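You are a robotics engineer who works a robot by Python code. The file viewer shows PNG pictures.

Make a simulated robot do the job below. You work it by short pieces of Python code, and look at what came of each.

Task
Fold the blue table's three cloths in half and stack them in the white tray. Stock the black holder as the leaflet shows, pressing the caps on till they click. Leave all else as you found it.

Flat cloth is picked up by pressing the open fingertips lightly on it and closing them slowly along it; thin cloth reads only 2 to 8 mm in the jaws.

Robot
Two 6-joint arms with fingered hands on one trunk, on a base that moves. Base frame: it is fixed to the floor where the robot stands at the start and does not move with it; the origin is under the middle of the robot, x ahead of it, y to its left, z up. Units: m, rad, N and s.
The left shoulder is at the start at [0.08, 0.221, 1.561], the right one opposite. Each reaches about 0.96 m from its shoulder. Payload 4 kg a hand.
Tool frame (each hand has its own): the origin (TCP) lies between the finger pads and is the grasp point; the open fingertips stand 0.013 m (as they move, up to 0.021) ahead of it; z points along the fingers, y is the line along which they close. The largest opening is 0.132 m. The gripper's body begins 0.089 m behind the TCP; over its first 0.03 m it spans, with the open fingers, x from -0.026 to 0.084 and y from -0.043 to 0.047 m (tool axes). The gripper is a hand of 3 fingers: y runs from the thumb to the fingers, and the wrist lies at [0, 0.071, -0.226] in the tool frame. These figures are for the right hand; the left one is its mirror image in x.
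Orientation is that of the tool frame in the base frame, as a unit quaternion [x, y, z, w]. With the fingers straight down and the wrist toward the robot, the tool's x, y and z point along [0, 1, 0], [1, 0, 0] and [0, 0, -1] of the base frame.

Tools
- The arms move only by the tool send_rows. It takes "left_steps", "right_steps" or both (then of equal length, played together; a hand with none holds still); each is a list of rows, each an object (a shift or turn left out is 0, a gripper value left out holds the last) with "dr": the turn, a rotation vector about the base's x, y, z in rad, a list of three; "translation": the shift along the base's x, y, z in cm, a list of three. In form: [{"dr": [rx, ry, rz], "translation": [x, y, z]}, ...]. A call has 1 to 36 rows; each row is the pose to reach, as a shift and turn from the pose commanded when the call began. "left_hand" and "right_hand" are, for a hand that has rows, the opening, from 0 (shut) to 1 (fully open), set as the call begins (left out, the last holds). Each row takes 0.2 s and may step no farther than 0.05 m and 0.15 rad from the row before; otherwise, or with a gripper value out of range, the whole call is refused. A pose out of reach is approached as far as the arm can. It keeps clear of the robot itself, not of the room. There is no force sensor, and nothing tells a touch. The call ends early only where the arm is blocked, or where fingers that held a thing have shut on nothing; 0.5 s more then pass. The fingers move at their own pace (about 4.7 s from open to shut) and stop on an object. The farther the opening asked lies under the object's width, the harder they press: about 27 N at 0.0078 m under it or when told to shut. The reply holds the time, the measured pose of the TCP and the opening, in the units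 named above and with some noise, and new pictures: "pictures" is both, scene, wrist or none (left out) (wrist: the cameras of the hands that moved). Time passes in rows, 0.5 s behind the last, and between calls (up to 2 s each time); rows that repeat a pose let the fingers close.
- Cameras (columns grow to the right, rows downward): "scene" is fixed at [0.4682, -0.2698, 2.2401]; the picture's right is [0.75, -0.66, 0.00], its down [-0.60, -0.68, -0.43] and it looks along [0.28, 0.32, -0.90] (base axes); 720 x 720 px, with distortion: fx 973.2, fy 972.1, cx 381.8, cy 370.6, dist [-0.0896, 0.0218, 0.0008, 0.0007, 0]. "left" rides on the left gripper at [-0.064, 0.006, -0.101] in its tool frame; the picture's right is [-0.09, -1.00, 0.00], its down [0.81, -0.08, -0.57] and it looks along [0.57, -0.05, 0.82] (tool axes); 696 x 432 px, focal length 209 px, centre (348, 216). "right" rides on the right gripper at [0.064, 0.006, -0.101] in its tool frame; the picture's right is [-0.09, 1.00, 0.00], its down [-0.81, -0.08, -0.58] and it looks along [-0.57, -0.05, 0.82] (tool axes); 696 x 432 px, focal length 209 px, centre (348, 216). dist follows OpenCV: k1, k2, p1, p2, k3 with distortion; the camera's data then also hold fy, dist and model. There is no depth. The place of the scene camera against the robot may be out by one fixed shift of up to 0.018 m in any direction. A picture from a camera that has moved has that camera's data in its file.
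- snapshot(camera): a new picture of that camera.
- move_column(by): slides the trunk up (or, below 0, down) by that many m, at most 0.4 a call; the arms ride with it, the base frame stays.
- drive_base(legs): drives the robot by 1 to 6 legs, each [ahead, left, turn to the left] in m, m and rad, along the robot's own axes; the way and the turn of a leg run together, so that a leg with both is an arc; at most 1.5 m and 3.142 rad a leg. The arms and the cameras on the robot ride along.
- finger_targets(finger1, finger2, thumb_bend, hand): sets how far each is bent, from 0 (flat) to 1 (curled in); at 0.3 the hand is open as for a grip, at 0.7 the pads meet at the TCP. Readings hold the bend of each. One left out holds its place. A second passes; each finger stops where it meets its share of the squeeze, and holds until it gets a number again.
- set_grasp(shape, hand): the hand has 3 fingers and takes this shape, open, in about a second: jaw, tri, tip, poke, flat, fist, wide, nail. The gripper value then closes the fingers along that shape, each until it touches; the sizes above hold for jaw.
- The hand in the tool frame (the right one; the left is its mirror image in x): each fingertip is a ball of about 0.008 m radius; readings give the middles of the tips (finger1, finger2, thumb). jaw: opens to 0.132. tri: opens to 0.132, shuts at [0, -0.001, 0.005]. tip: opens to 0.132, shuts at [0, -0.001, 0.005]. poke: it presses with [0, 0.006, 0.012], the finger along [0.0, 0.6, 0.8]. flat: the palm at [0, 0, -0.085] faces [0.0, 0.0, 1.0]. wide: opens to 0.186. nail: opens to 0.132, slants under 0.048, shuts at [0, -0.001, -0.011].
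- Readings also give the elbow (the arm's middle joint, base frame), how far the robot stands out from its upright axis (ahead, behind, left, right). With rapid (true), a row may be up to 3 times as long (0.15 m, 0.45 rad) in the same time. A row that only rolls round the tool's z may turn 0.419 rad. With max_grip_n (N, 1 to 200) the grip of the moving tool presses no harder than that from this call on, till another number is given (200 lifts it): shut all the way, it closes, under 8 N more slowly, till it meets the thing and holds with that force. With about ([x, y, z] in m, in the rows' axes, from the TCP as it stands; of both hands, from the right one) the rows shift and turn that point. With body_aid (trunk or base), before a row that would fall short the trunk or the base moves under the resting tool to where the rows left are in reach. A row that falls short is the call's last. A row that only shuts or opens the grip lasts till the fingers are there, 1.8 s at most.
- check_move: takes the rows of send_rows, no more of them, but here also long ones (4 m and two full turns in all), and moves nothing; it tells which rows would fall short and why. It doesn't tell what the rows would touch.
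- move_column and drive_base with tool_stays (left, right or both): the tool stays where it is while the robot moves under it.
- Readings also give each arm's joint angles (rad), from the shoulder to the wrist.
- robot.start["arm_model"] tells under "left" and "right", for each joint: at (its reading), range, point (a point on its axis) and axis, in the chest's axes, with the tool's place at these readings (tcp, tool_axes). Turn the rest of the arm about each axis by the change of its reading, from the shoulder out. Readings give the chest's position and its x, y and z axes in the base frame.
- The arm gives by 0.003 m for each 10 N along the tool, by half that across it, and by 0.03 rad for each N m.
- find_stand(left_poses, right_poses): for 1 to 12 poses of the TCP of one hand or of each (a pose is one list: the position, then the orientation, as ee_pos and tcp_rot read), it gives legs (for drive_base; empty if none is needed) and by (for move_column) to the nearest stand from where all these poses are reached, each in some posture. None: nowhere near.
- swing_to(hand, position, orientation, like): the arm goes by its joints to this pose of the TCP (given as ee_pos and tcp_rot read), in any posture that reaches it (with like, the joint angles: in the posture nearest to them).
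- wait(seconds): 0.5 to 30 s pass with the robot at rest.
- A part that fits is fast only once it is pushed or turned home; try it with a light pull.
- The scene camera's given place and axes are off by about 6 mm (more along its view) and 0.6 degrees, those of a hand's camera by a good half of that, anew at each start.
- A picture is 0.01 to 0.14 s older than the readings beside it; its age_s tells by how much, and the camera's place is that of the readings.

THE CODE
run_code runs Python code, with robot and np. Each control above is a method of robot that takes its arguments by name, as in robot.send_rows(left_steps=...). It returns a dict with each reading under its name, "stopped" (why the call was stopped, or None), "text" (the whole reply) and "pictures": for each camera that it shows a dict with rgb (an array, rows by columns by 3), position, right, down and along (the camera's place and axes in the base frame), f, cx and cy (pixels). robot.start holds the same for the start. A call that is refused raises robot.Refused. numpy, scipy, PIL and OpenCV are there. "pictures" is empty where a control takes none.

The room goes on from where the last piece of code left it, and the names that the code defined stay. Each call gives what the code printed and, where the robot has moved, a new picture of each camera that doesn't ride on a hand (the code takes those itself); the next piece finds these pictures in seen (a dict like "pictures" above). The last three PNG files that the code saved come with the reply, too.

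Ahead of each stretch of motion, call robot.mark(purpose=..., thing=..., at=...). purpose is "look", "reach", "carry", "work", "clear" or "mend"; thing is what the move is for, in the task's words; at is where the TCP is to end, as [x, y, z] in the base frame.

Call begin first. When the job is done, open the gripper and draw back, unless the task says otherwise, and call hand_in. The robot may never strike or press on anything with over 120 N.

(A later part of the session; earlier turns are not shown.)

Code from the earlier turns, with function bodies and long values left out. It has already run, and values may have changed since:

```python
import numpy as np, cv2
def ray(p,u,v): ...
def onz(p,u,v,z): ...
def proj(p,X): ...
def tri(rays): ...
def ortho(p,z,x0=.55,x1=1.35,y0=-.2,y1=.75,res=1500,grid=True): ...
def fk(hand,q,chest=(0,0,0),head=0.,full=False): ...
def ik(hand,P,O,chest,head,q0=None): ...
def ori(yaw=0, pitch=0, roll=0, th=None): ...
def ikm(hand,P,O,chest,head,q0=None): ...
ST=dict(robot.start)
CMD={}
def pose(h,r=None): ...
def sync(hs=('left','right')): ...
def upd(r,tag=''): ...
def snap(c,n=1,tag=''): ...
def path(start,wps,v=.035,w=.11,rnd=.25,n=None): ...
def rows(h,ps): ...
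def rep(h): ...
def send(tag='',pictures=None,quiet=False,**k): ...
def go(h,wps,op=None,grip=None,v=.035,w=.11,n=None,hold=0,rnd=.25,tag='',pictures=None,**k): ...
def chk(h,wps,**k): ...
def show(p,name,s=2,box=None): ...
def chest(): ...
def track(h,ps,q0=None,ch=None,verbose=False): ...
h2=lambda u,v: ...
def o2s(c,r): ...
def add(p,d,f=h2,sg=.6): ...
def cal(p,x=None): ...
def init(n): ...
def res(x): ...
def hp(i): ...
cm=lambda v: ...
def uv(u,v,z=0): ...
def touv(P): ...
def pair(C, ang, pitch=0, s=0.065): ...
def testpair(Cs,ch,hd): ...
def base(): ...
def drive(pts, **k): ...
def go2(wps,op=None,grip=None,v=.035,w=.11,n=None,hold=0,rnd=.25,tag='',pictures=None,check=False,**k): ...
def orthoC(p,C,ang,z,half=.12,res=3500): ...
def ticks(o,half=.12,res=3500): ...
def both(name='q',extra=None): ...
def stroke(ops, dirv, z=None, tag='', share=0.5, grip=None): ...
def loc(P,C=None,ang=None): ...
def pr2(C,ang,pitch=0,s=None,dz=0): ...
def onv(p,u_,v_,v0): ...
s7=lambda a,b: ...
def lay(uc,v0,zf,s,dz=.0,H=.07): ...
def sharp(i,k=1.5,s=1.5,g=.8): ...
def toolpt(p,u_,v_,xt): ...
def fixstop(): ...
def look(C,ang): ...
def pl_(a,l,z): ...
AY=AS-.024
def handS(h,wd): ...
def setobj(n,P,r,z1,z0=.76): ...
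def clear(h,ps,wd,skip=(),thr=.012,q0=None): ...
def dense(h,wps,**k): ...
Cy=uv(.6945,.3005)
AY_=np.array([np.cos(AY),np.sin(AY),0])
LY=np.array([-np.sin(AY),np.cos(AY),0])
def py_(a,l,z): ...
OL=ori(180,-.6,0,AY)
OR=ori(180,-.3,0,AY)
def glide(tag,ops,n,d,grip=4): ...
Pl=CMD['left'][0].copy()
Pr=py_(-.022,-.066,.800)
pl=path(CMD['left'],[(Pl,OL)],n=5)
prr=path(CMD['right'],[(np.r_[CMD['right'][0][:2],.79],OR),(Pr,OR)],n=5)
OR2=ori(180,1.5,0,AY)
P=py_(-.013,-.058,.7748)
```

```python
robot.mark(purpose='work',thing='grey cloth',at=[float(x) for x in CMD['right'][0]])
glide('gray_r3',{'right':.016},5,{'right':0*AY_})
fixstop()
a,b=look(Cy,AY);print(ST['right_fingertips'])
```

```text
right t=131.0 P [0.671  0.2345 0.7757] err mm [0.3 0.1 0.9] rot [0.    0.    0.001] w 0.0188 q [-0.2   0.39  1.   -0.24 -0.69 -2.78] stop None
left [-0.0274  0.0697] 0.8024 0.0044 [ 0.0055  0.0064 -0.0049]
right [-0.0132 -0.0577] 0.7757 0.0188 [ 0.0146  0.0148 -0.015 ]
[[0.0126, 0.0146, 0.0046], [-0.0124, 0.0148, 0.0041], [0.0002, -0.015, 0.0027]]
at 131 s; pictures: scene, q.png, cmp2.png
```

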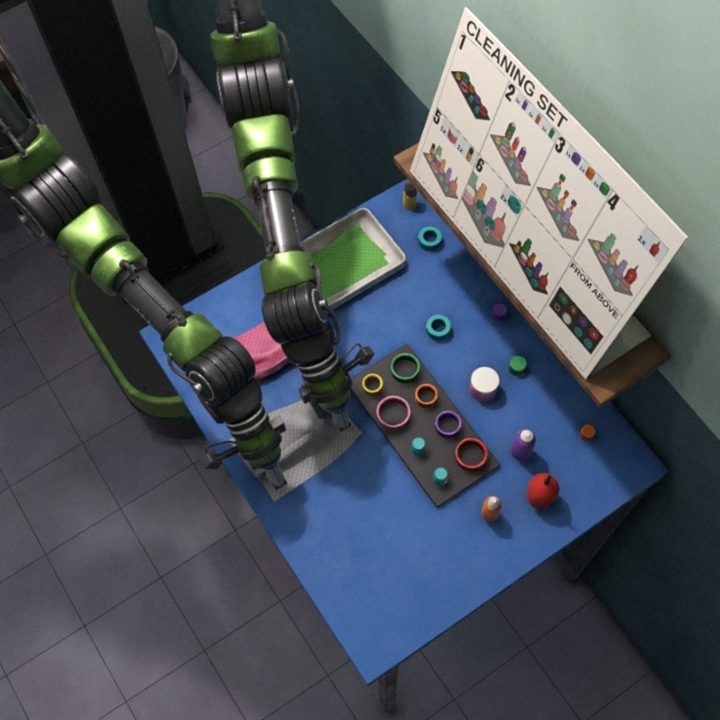

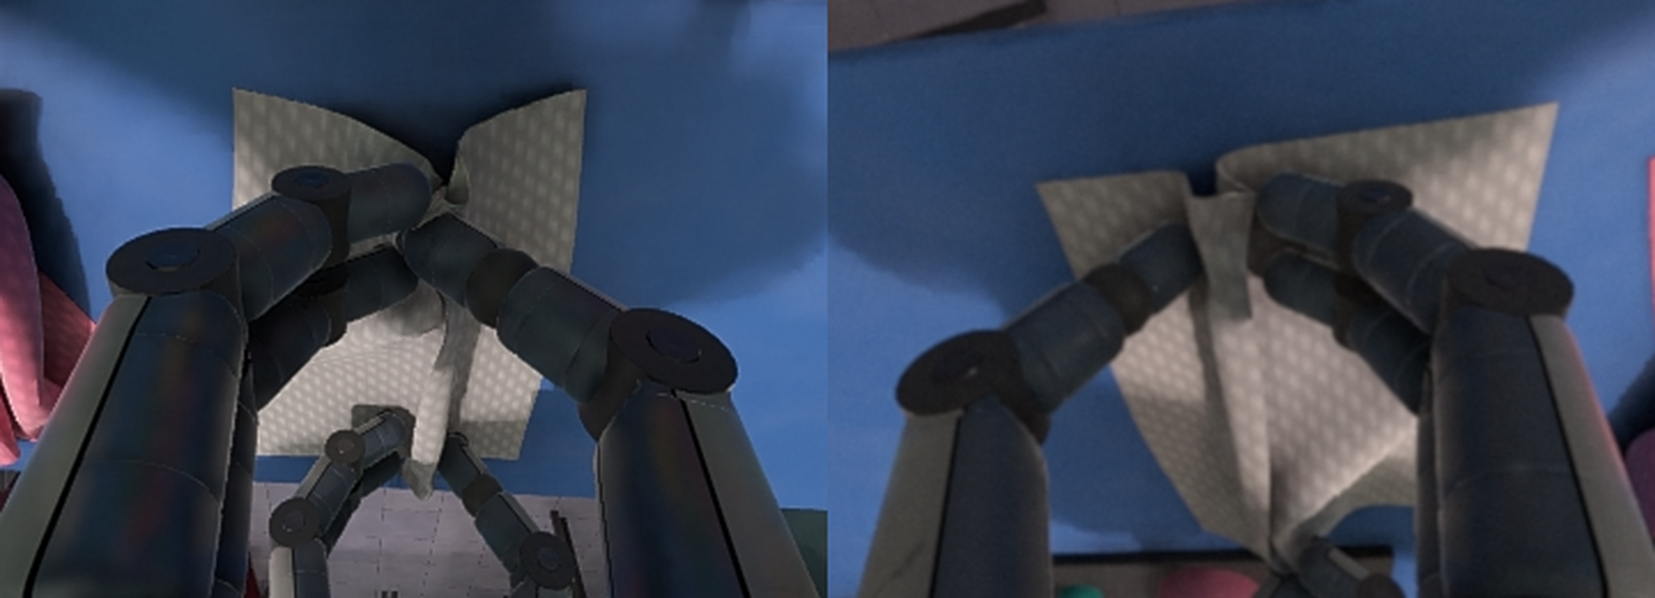

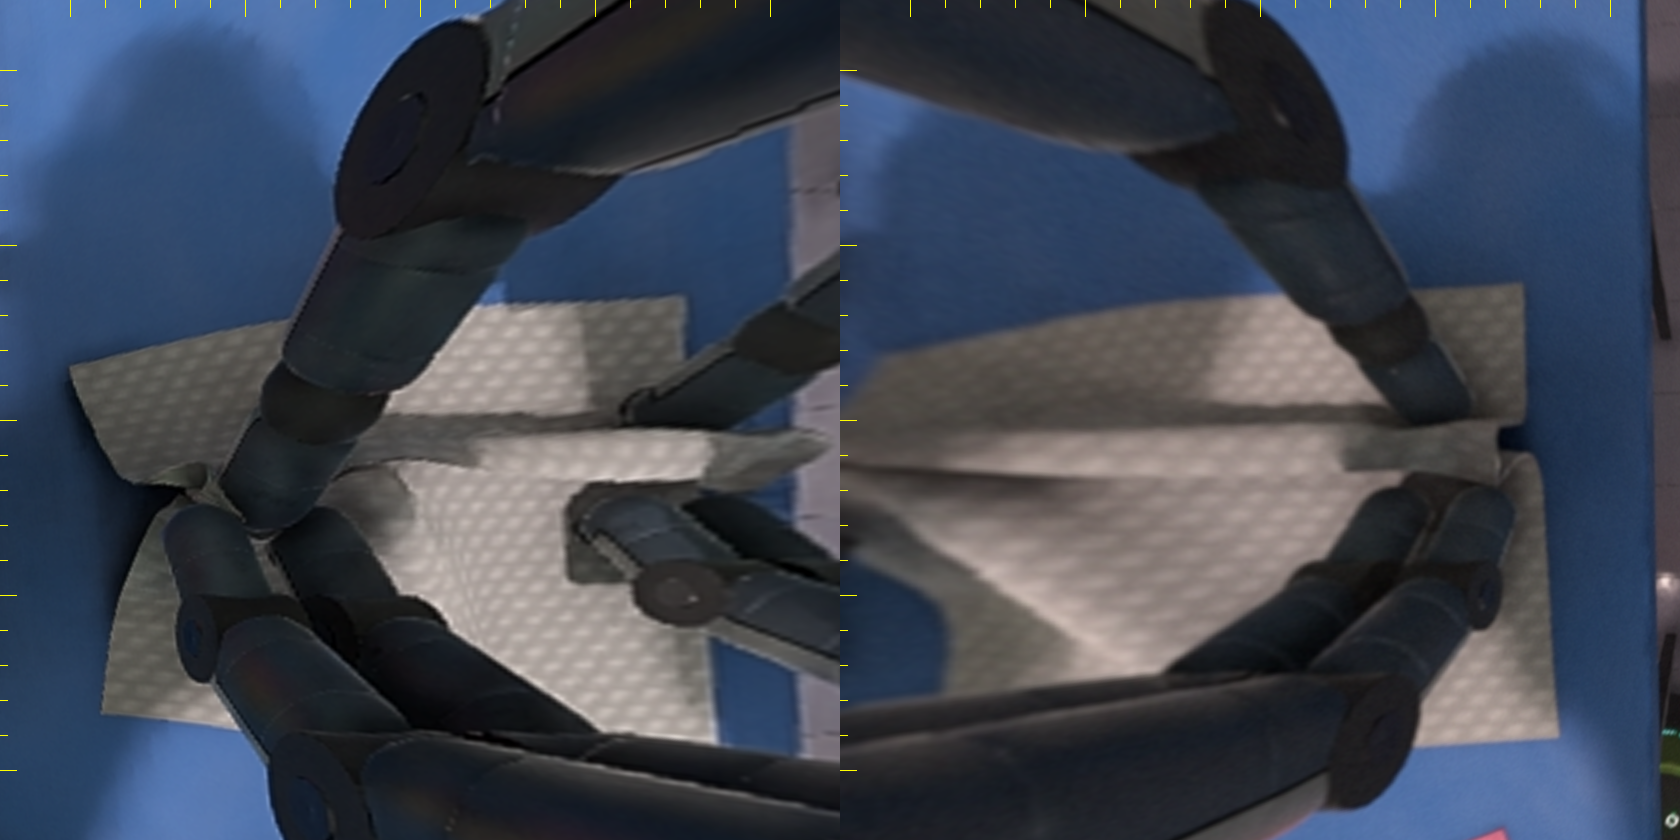

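```python
P0=CMD['right'][0].copy();P1=P0+.0185*AY_+.006*LY;P1[2]=.7745
robot.mark(purpose='mend',thing='grey cloth',at=[float(x) for x in P1])
OR3=ori(180,-.8,0,AY)
ps=[(P0+(P1-P0)*min(1,(i+1)/6),OR3 if i>0 else OR) for i in range(7)]
send('gray_spread',right=ps,right_hand=.056/.132,max_grip_n=4)
fixstop()
a,b=look(Cy,AY);print(ST['right_fingertips'])
```

```text
right t=132.8 P [0.6742 0.2147 0.7751] err mm [ 0.3 -0.5  0.6] rot [-0.006  0.001  0.001] w 0.0552 q [-0.2   0.5   0.83 -0.24 -0.67 -2.78] stop None
left [-0.0274  0.0697] 0.8024 0.0044 [ 0.0055  0.0064 -0.0049]
right [ 0.0059 -0.0516] 0.7751 0.0552 [ 0.0359  0.035  -0.0364]
[[0.0118, 0.0359, 0.0049], [-0.0118, 0.035, 0.0056], [-0.0003, -0.0364, 0.005]]
at 133 s; pictures: scene, q.png, cmp2.png
```

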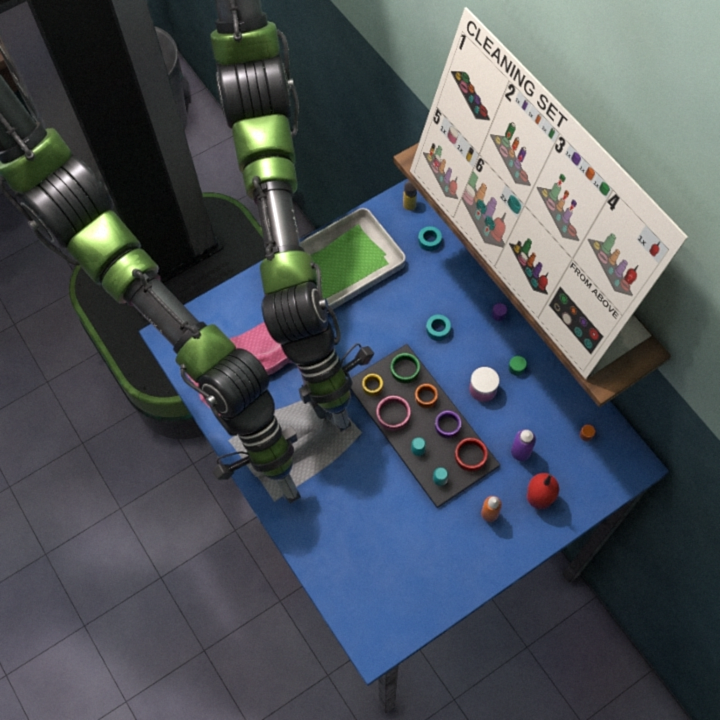

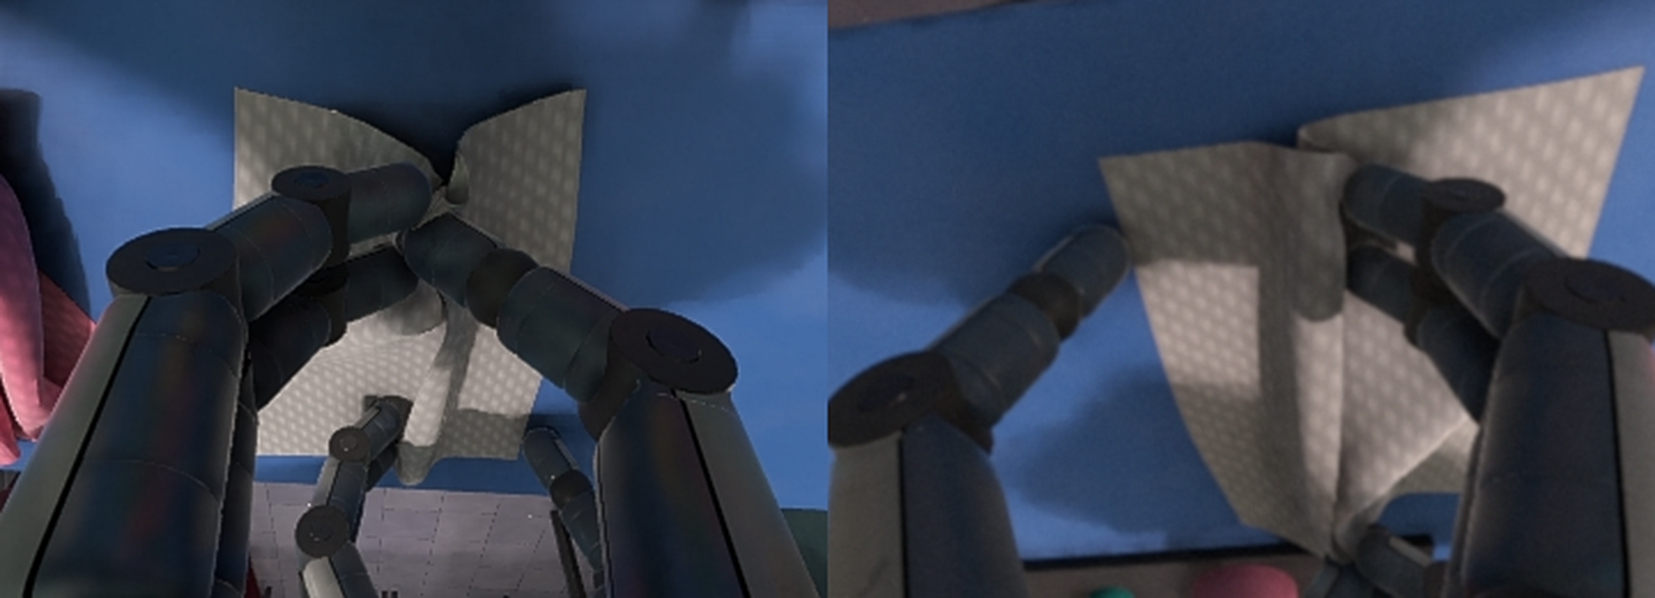

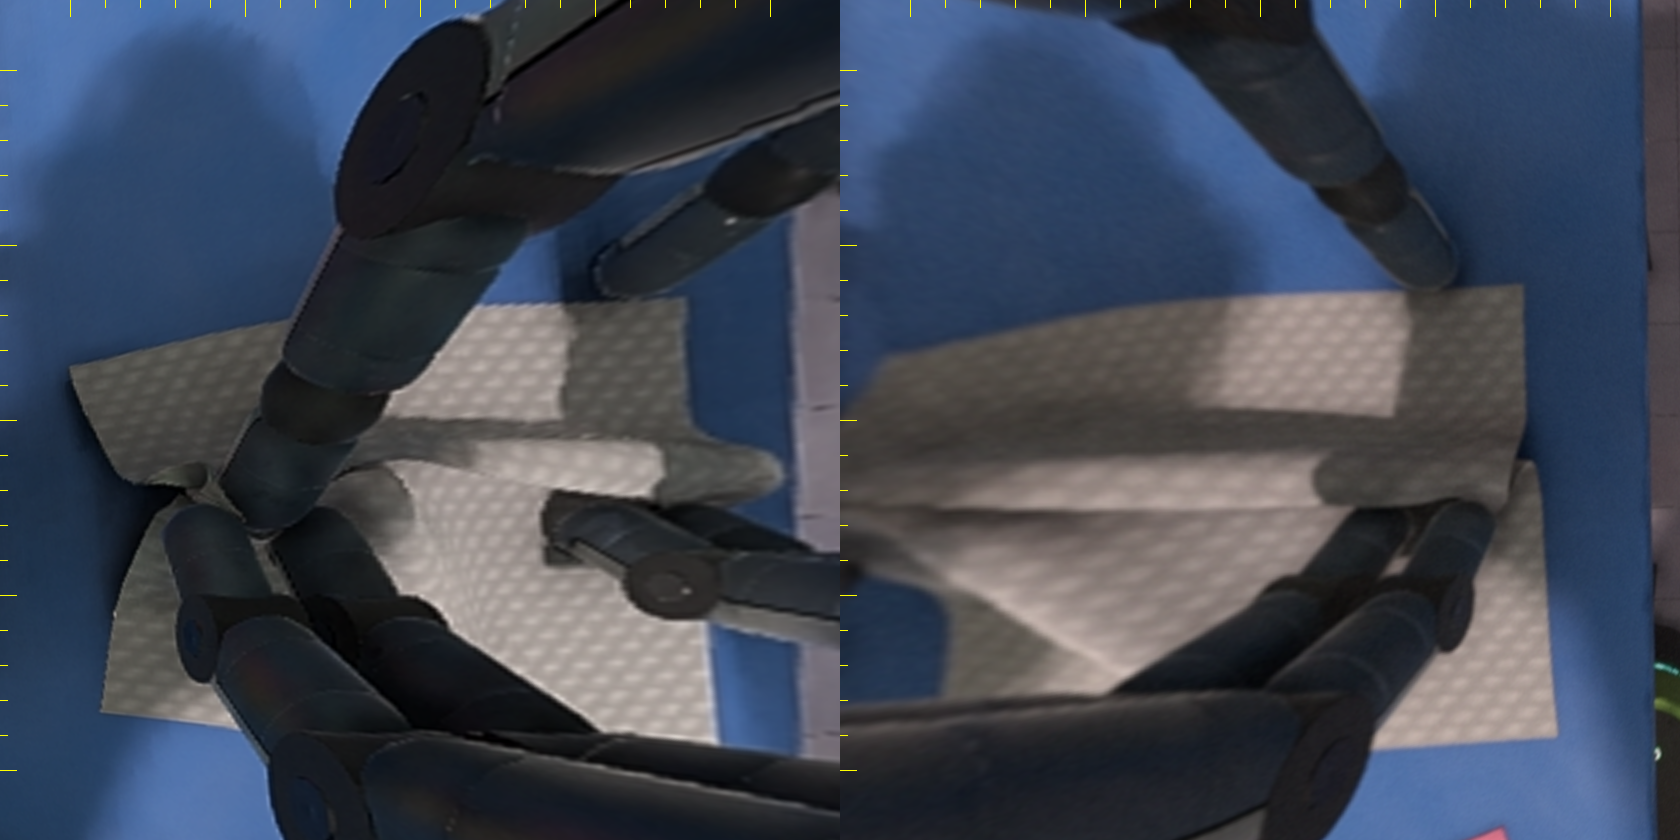

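```python
OR3=ori(180,-1.2,0,AY)
P=py_(-.0135,-.056,.7732)
robot.mark(purpose='mend',thing='grey cloth',at=[float(x) for x in P])
ps=path(CMD['right'],[(py_(.002,-.052,.783),OR3),(py_(-.0135,-.056,.783),OR3),(P,OR3)],n=7,rnd=.15)
send('gray_s1',right=ps,right_hand=.040/.132,max_grip_n=200)
fixstop();print(ST['right_fingertips'])
a,b=look(Cy,AY)
```

```text
right t=134.5 P [0.6731 0.2339 0.7755] err mm [ 0.4 -0.7  2.3] rot [-0.003  0.002  0.001] w 0.0392 q [-0.2   0.43  0.95 -0.22 -0.72 -2.79] stop None
[[0.0115, 0.0277, 0.0052], [-0.0124, 0.0283, 0.0049], [-0.0001, -0.0284, 0.004]]
left [-0.0277  0.0699] 0.8025 0.0044 [ 0.0055  0.0064 -0.0049]
right [-0.0129 -0.0555] 0.7755 0.0392 [ 0.0277  0.0283 -0.0284]
at 134 s; pictures: scene, q.png, cmp2.png
```

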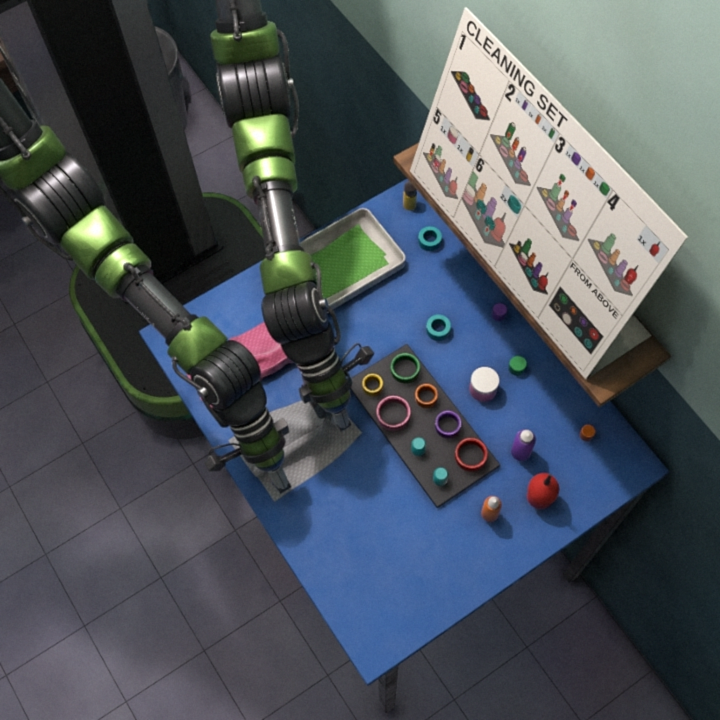

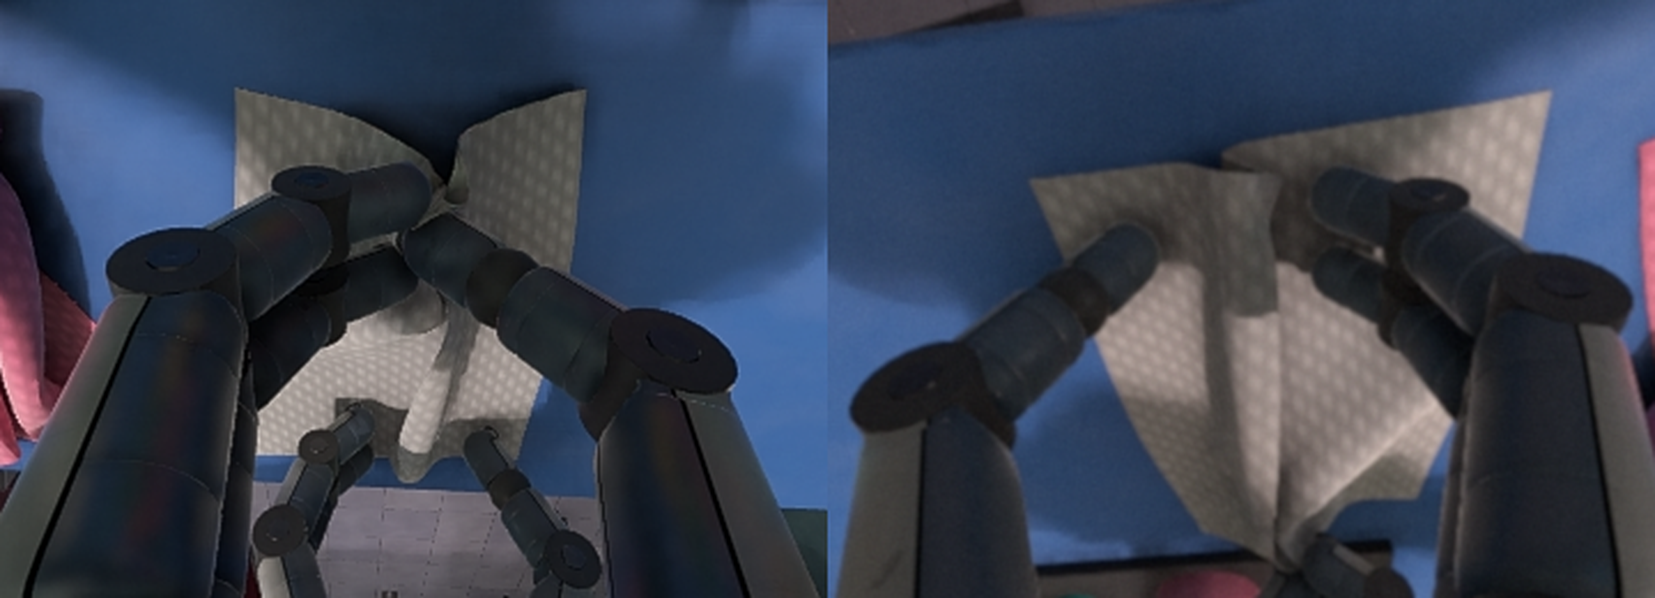

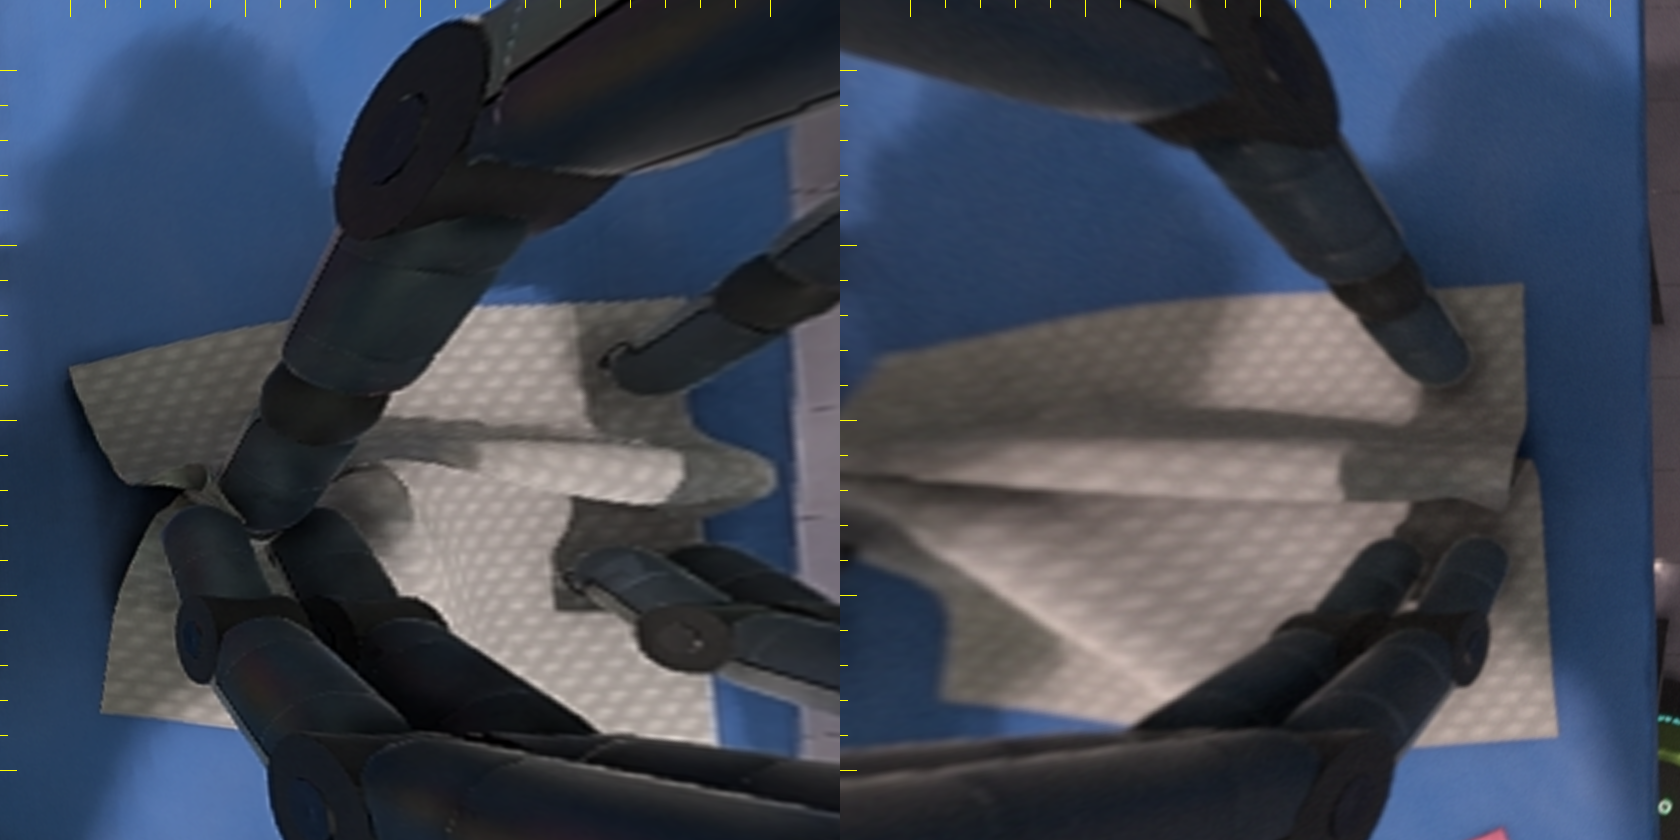

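```python
P0=CMD['right'][0].copy();P1=P0+.019*AY_+.005*LY;P1[2]=.7738
robot.mark(purpose='mend',thing='grey cloth',at=[float(x) for x in P1])
ps=[(P0+(P1-P0)*min(1,(i+1)/6),OR3) for i in range(7)]
send('gray_spread2',right=ps,right_hand=.078/.132,max_grip_n=4)
fixstop()
a,b=look(Cy,AY);print(ST['right_fingertips'])
```

```text
right t=136.4 P [0.6746 0.2151 0.7748] err mm [-0.3  0.   1. ] rot [-0.003  0.004 -0.001] w 0.072 q [-0.21  0.51  0.82 -0.24 -0.67 -2.77] stop None
left [-0.0274  0.0696] 0.8025 0.0044 [ 0.0055  0.0064 -0.0049]
right [ 0.0055 -0.0513] 0.7748 0.072 [ 0.0402  0.041  -0.0482]
[[0.0114, 0.0402, 0.005], [-0.0122, 0.041, 0.0047], [0.0002, -0.0482, 0.0037]]
at 136 s; pictures: scene, q.png, cmp2.png
```

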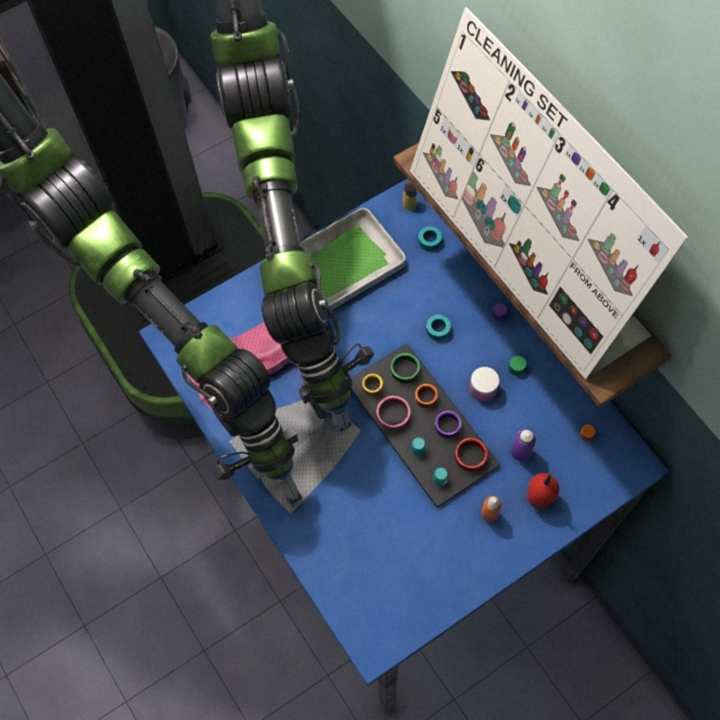

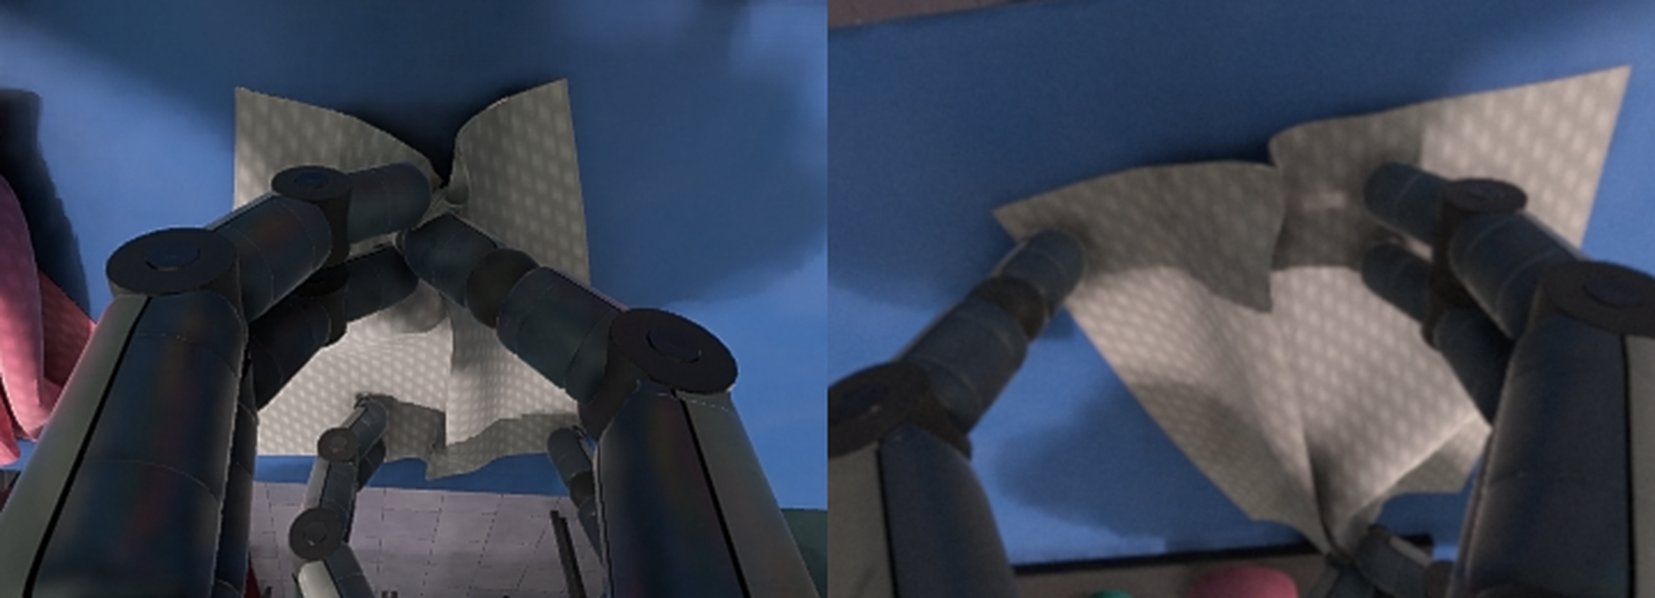

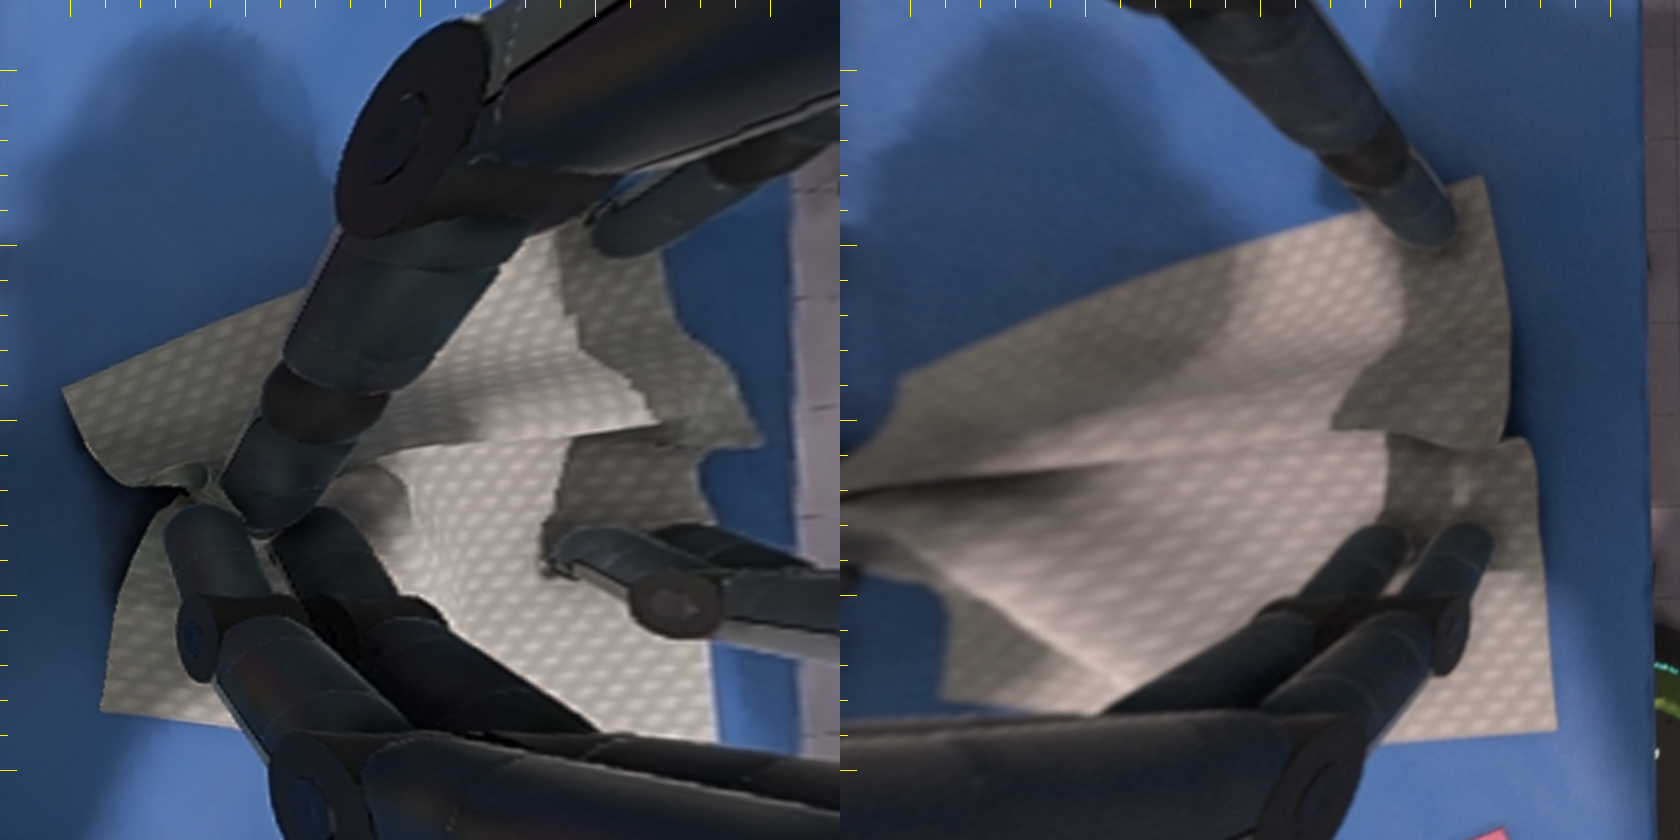

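```python
OR4=ori(180,0,0,AY)
P=py_(-.0115,-.056,.7732)
robot.mark(purpose='reach',thing='grey cloth',at=[float(x) for x in P])
P0=CMD['right'][0].copy();P0[2]=.783
send('gray_l',right=[(P0,OR3)],quiet=True);fixstop()
ps=path(CMD['right'],[(py_(0,-.053,.790),OR4),(py_(-.0115,-.056,.790),OR4),(P,OR4)],n=9,rnd=.15)
send('gray_s2',right=ps,right_hand=.037/.132,max_grip_n=200)
fixstop();print(ST['right_fingertips'])
a,b=look(Cy,AY)
```

```text
right t=139.4 P [0.6726 0.2326 0.7751] err mm [0.2 0.  1.9] rot [-0.002  0.004  0.001] w 0.0356 q [-0.21  0.42  0.96 -0.24 -0.7  -2.78] stop None
[[0.0129, 0.0269, 0.005], [-0.0126, 0.0253, 0.0051], [0.0006, -0.0272, 0.0033]]
left [-0.0277  0.0697] 0.8026 0.0044 [ 0.0055  0.0064 -0.0049]
right [-0.0115 -0.0558] 0.7751 0.0356 [ 0.0269  0.0253 -0.0272]
at 139 s; pictures: scene, q.png, cmp2.png
```

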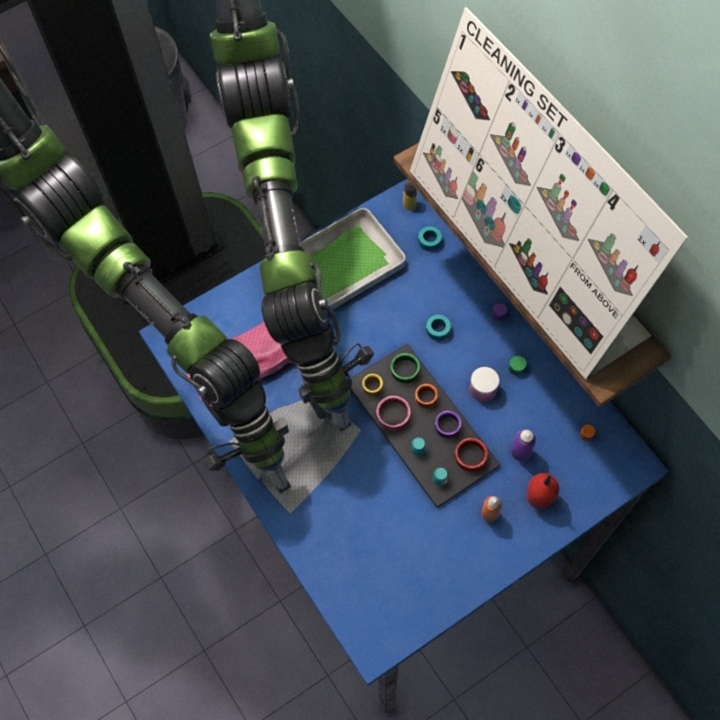

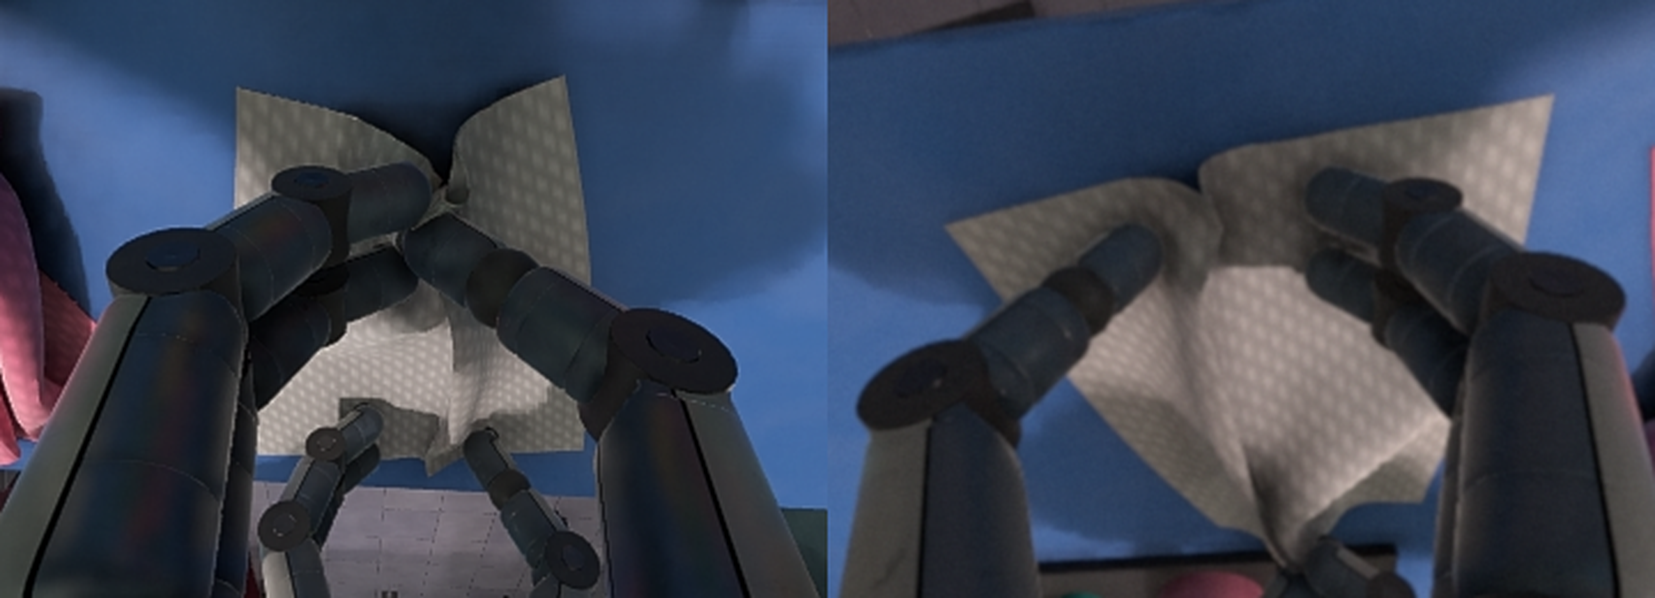

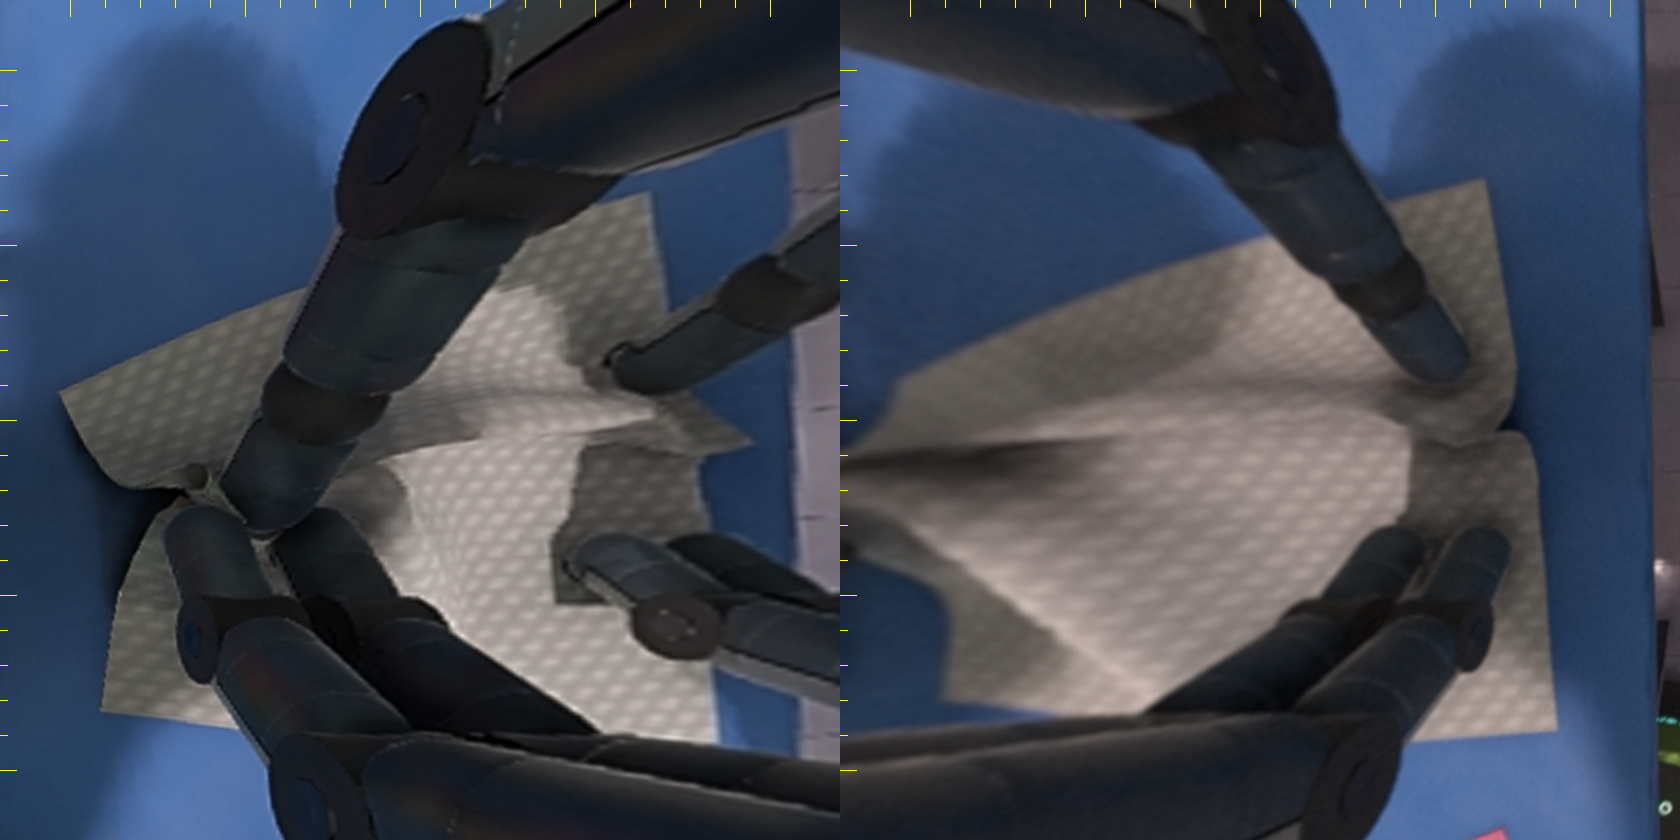

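```python
robot.mark(purpose='work',thing='grey cloth',at=[float(x) for x in CMD['right'][0]])
glide('gray_r4',{'right':.014},5,{'right':.001*AY_+np.array([0,0,.0006])})
fixstop()
a,b=look(Cy,AY);print(ST['right_fingertips'])
```

```text
right t=141.1 P [0.6728 0.2332 0.7738] err mm [ 0.2 -0.4  1.2] rot [0.    0.004 0.001] w 0.0208 q [-0.21  0.42  0.95 -0.24 -0.7  -2.78] stop None
left [-0.0276  0.0699] 0.8024 0.004 [ 0.0055  0.0064 -0.0049]
right [-0.0122 -0.0557] 0.7738 0.0208 [ 0.0172  0.0162 -0.0152]
[[0.0118, 0.0172, 0.0039], [-0.0118, 0.0162, 0.0042], [-0.0001, -0.0152, 0.0024]]
at 141 s; pictures: scene, q.png, cmp2.png
```

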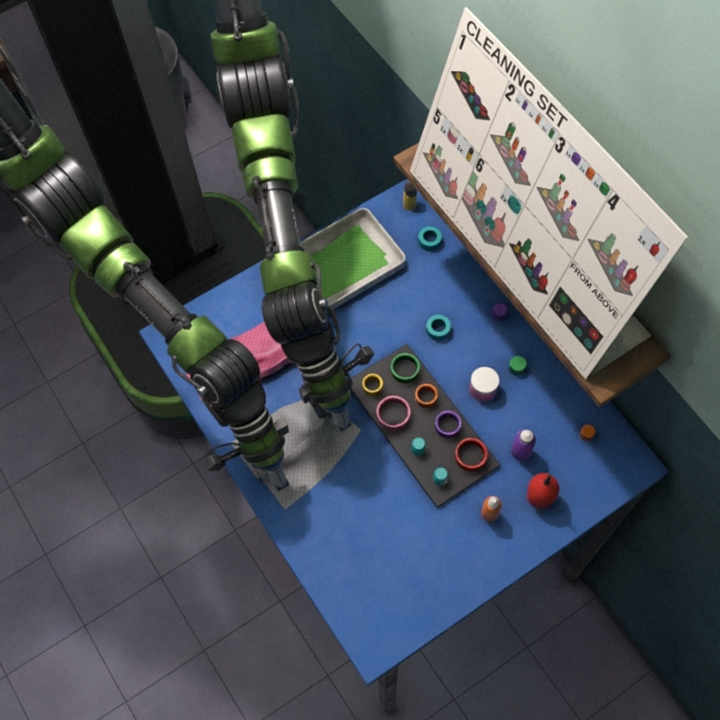

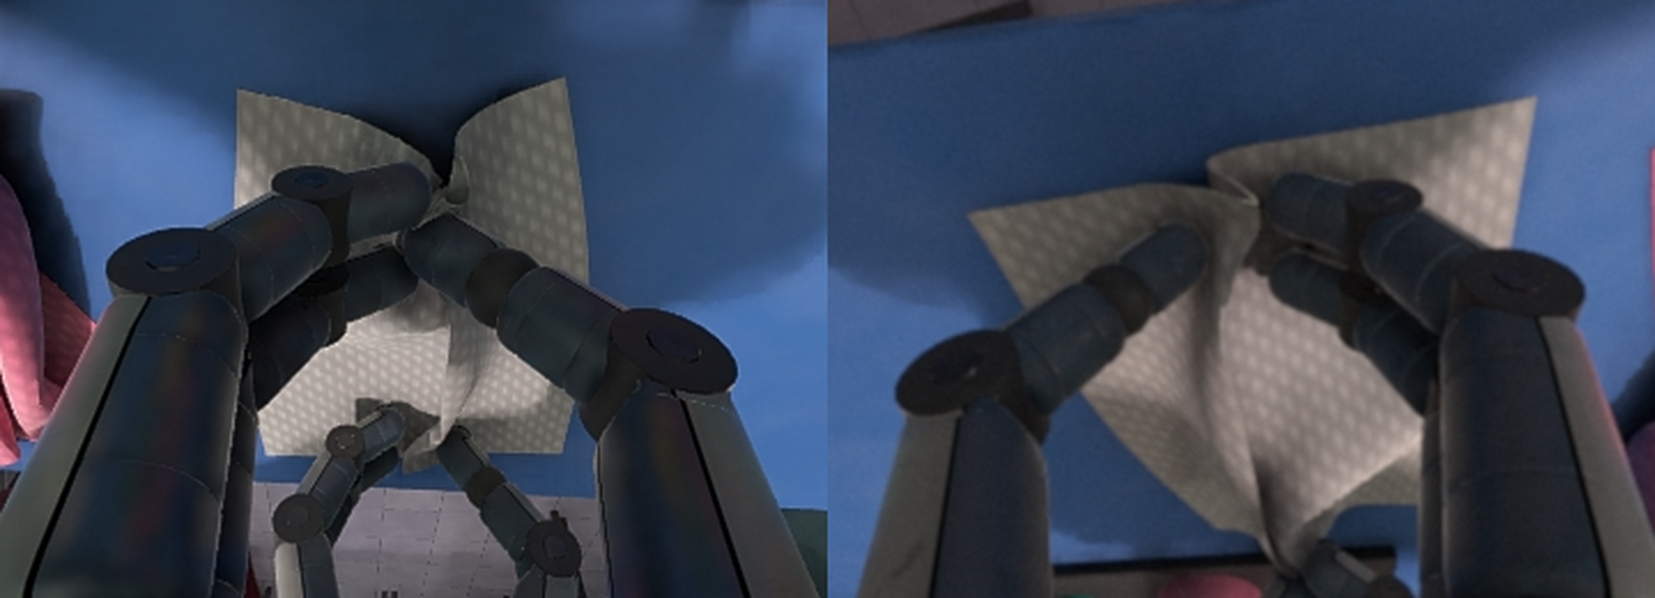

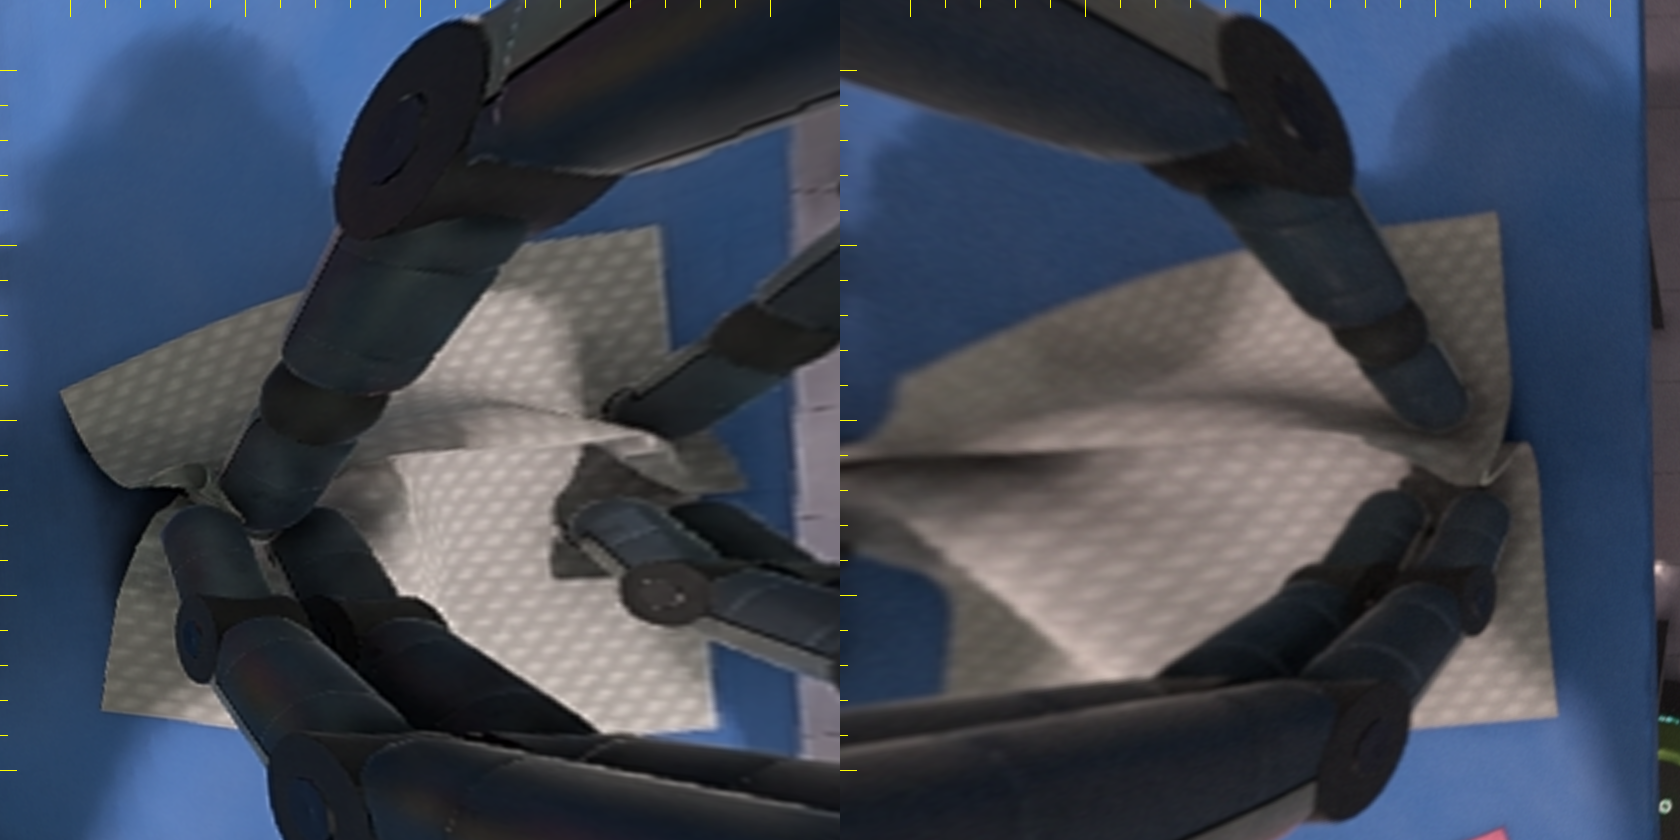

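```python
P0=CMD['right'][0].copy()
ps=[(P0+.007*AY_*min(1,(i+1)/6),OR4) for i in range(8)]
send('gray_r5',right=ps,right_hand=0,max_grip_n=4)
fixstop()
a,b=look(Cy,AY);print(ST['right_fingertips'])
```

```text
right t=142.9 P [0.6718 0.2271 0.7739] err mm [0.3 0.4 1.3] rot [0.002 0.006 0.001] w 0.0192 q [-0.2   0.45  0.91 -0.24 -0.69 -2.78] stop None
left [-0.0277  0.0697] 0.8025 0.004 [ 0.0055  0.0064 -0.0049]
right [-0.006  -0.0558] 0.7739 0.0192 [ 0.0172  0.0151 -0.0145]
[[0.0118, 0.0172, 0.0039], [-0.0123, 0.0151, 0.0041], [0.0004, -0.0145, 0.002]]
at 143 s; pictures: scene, q.png, cmp2.png
```

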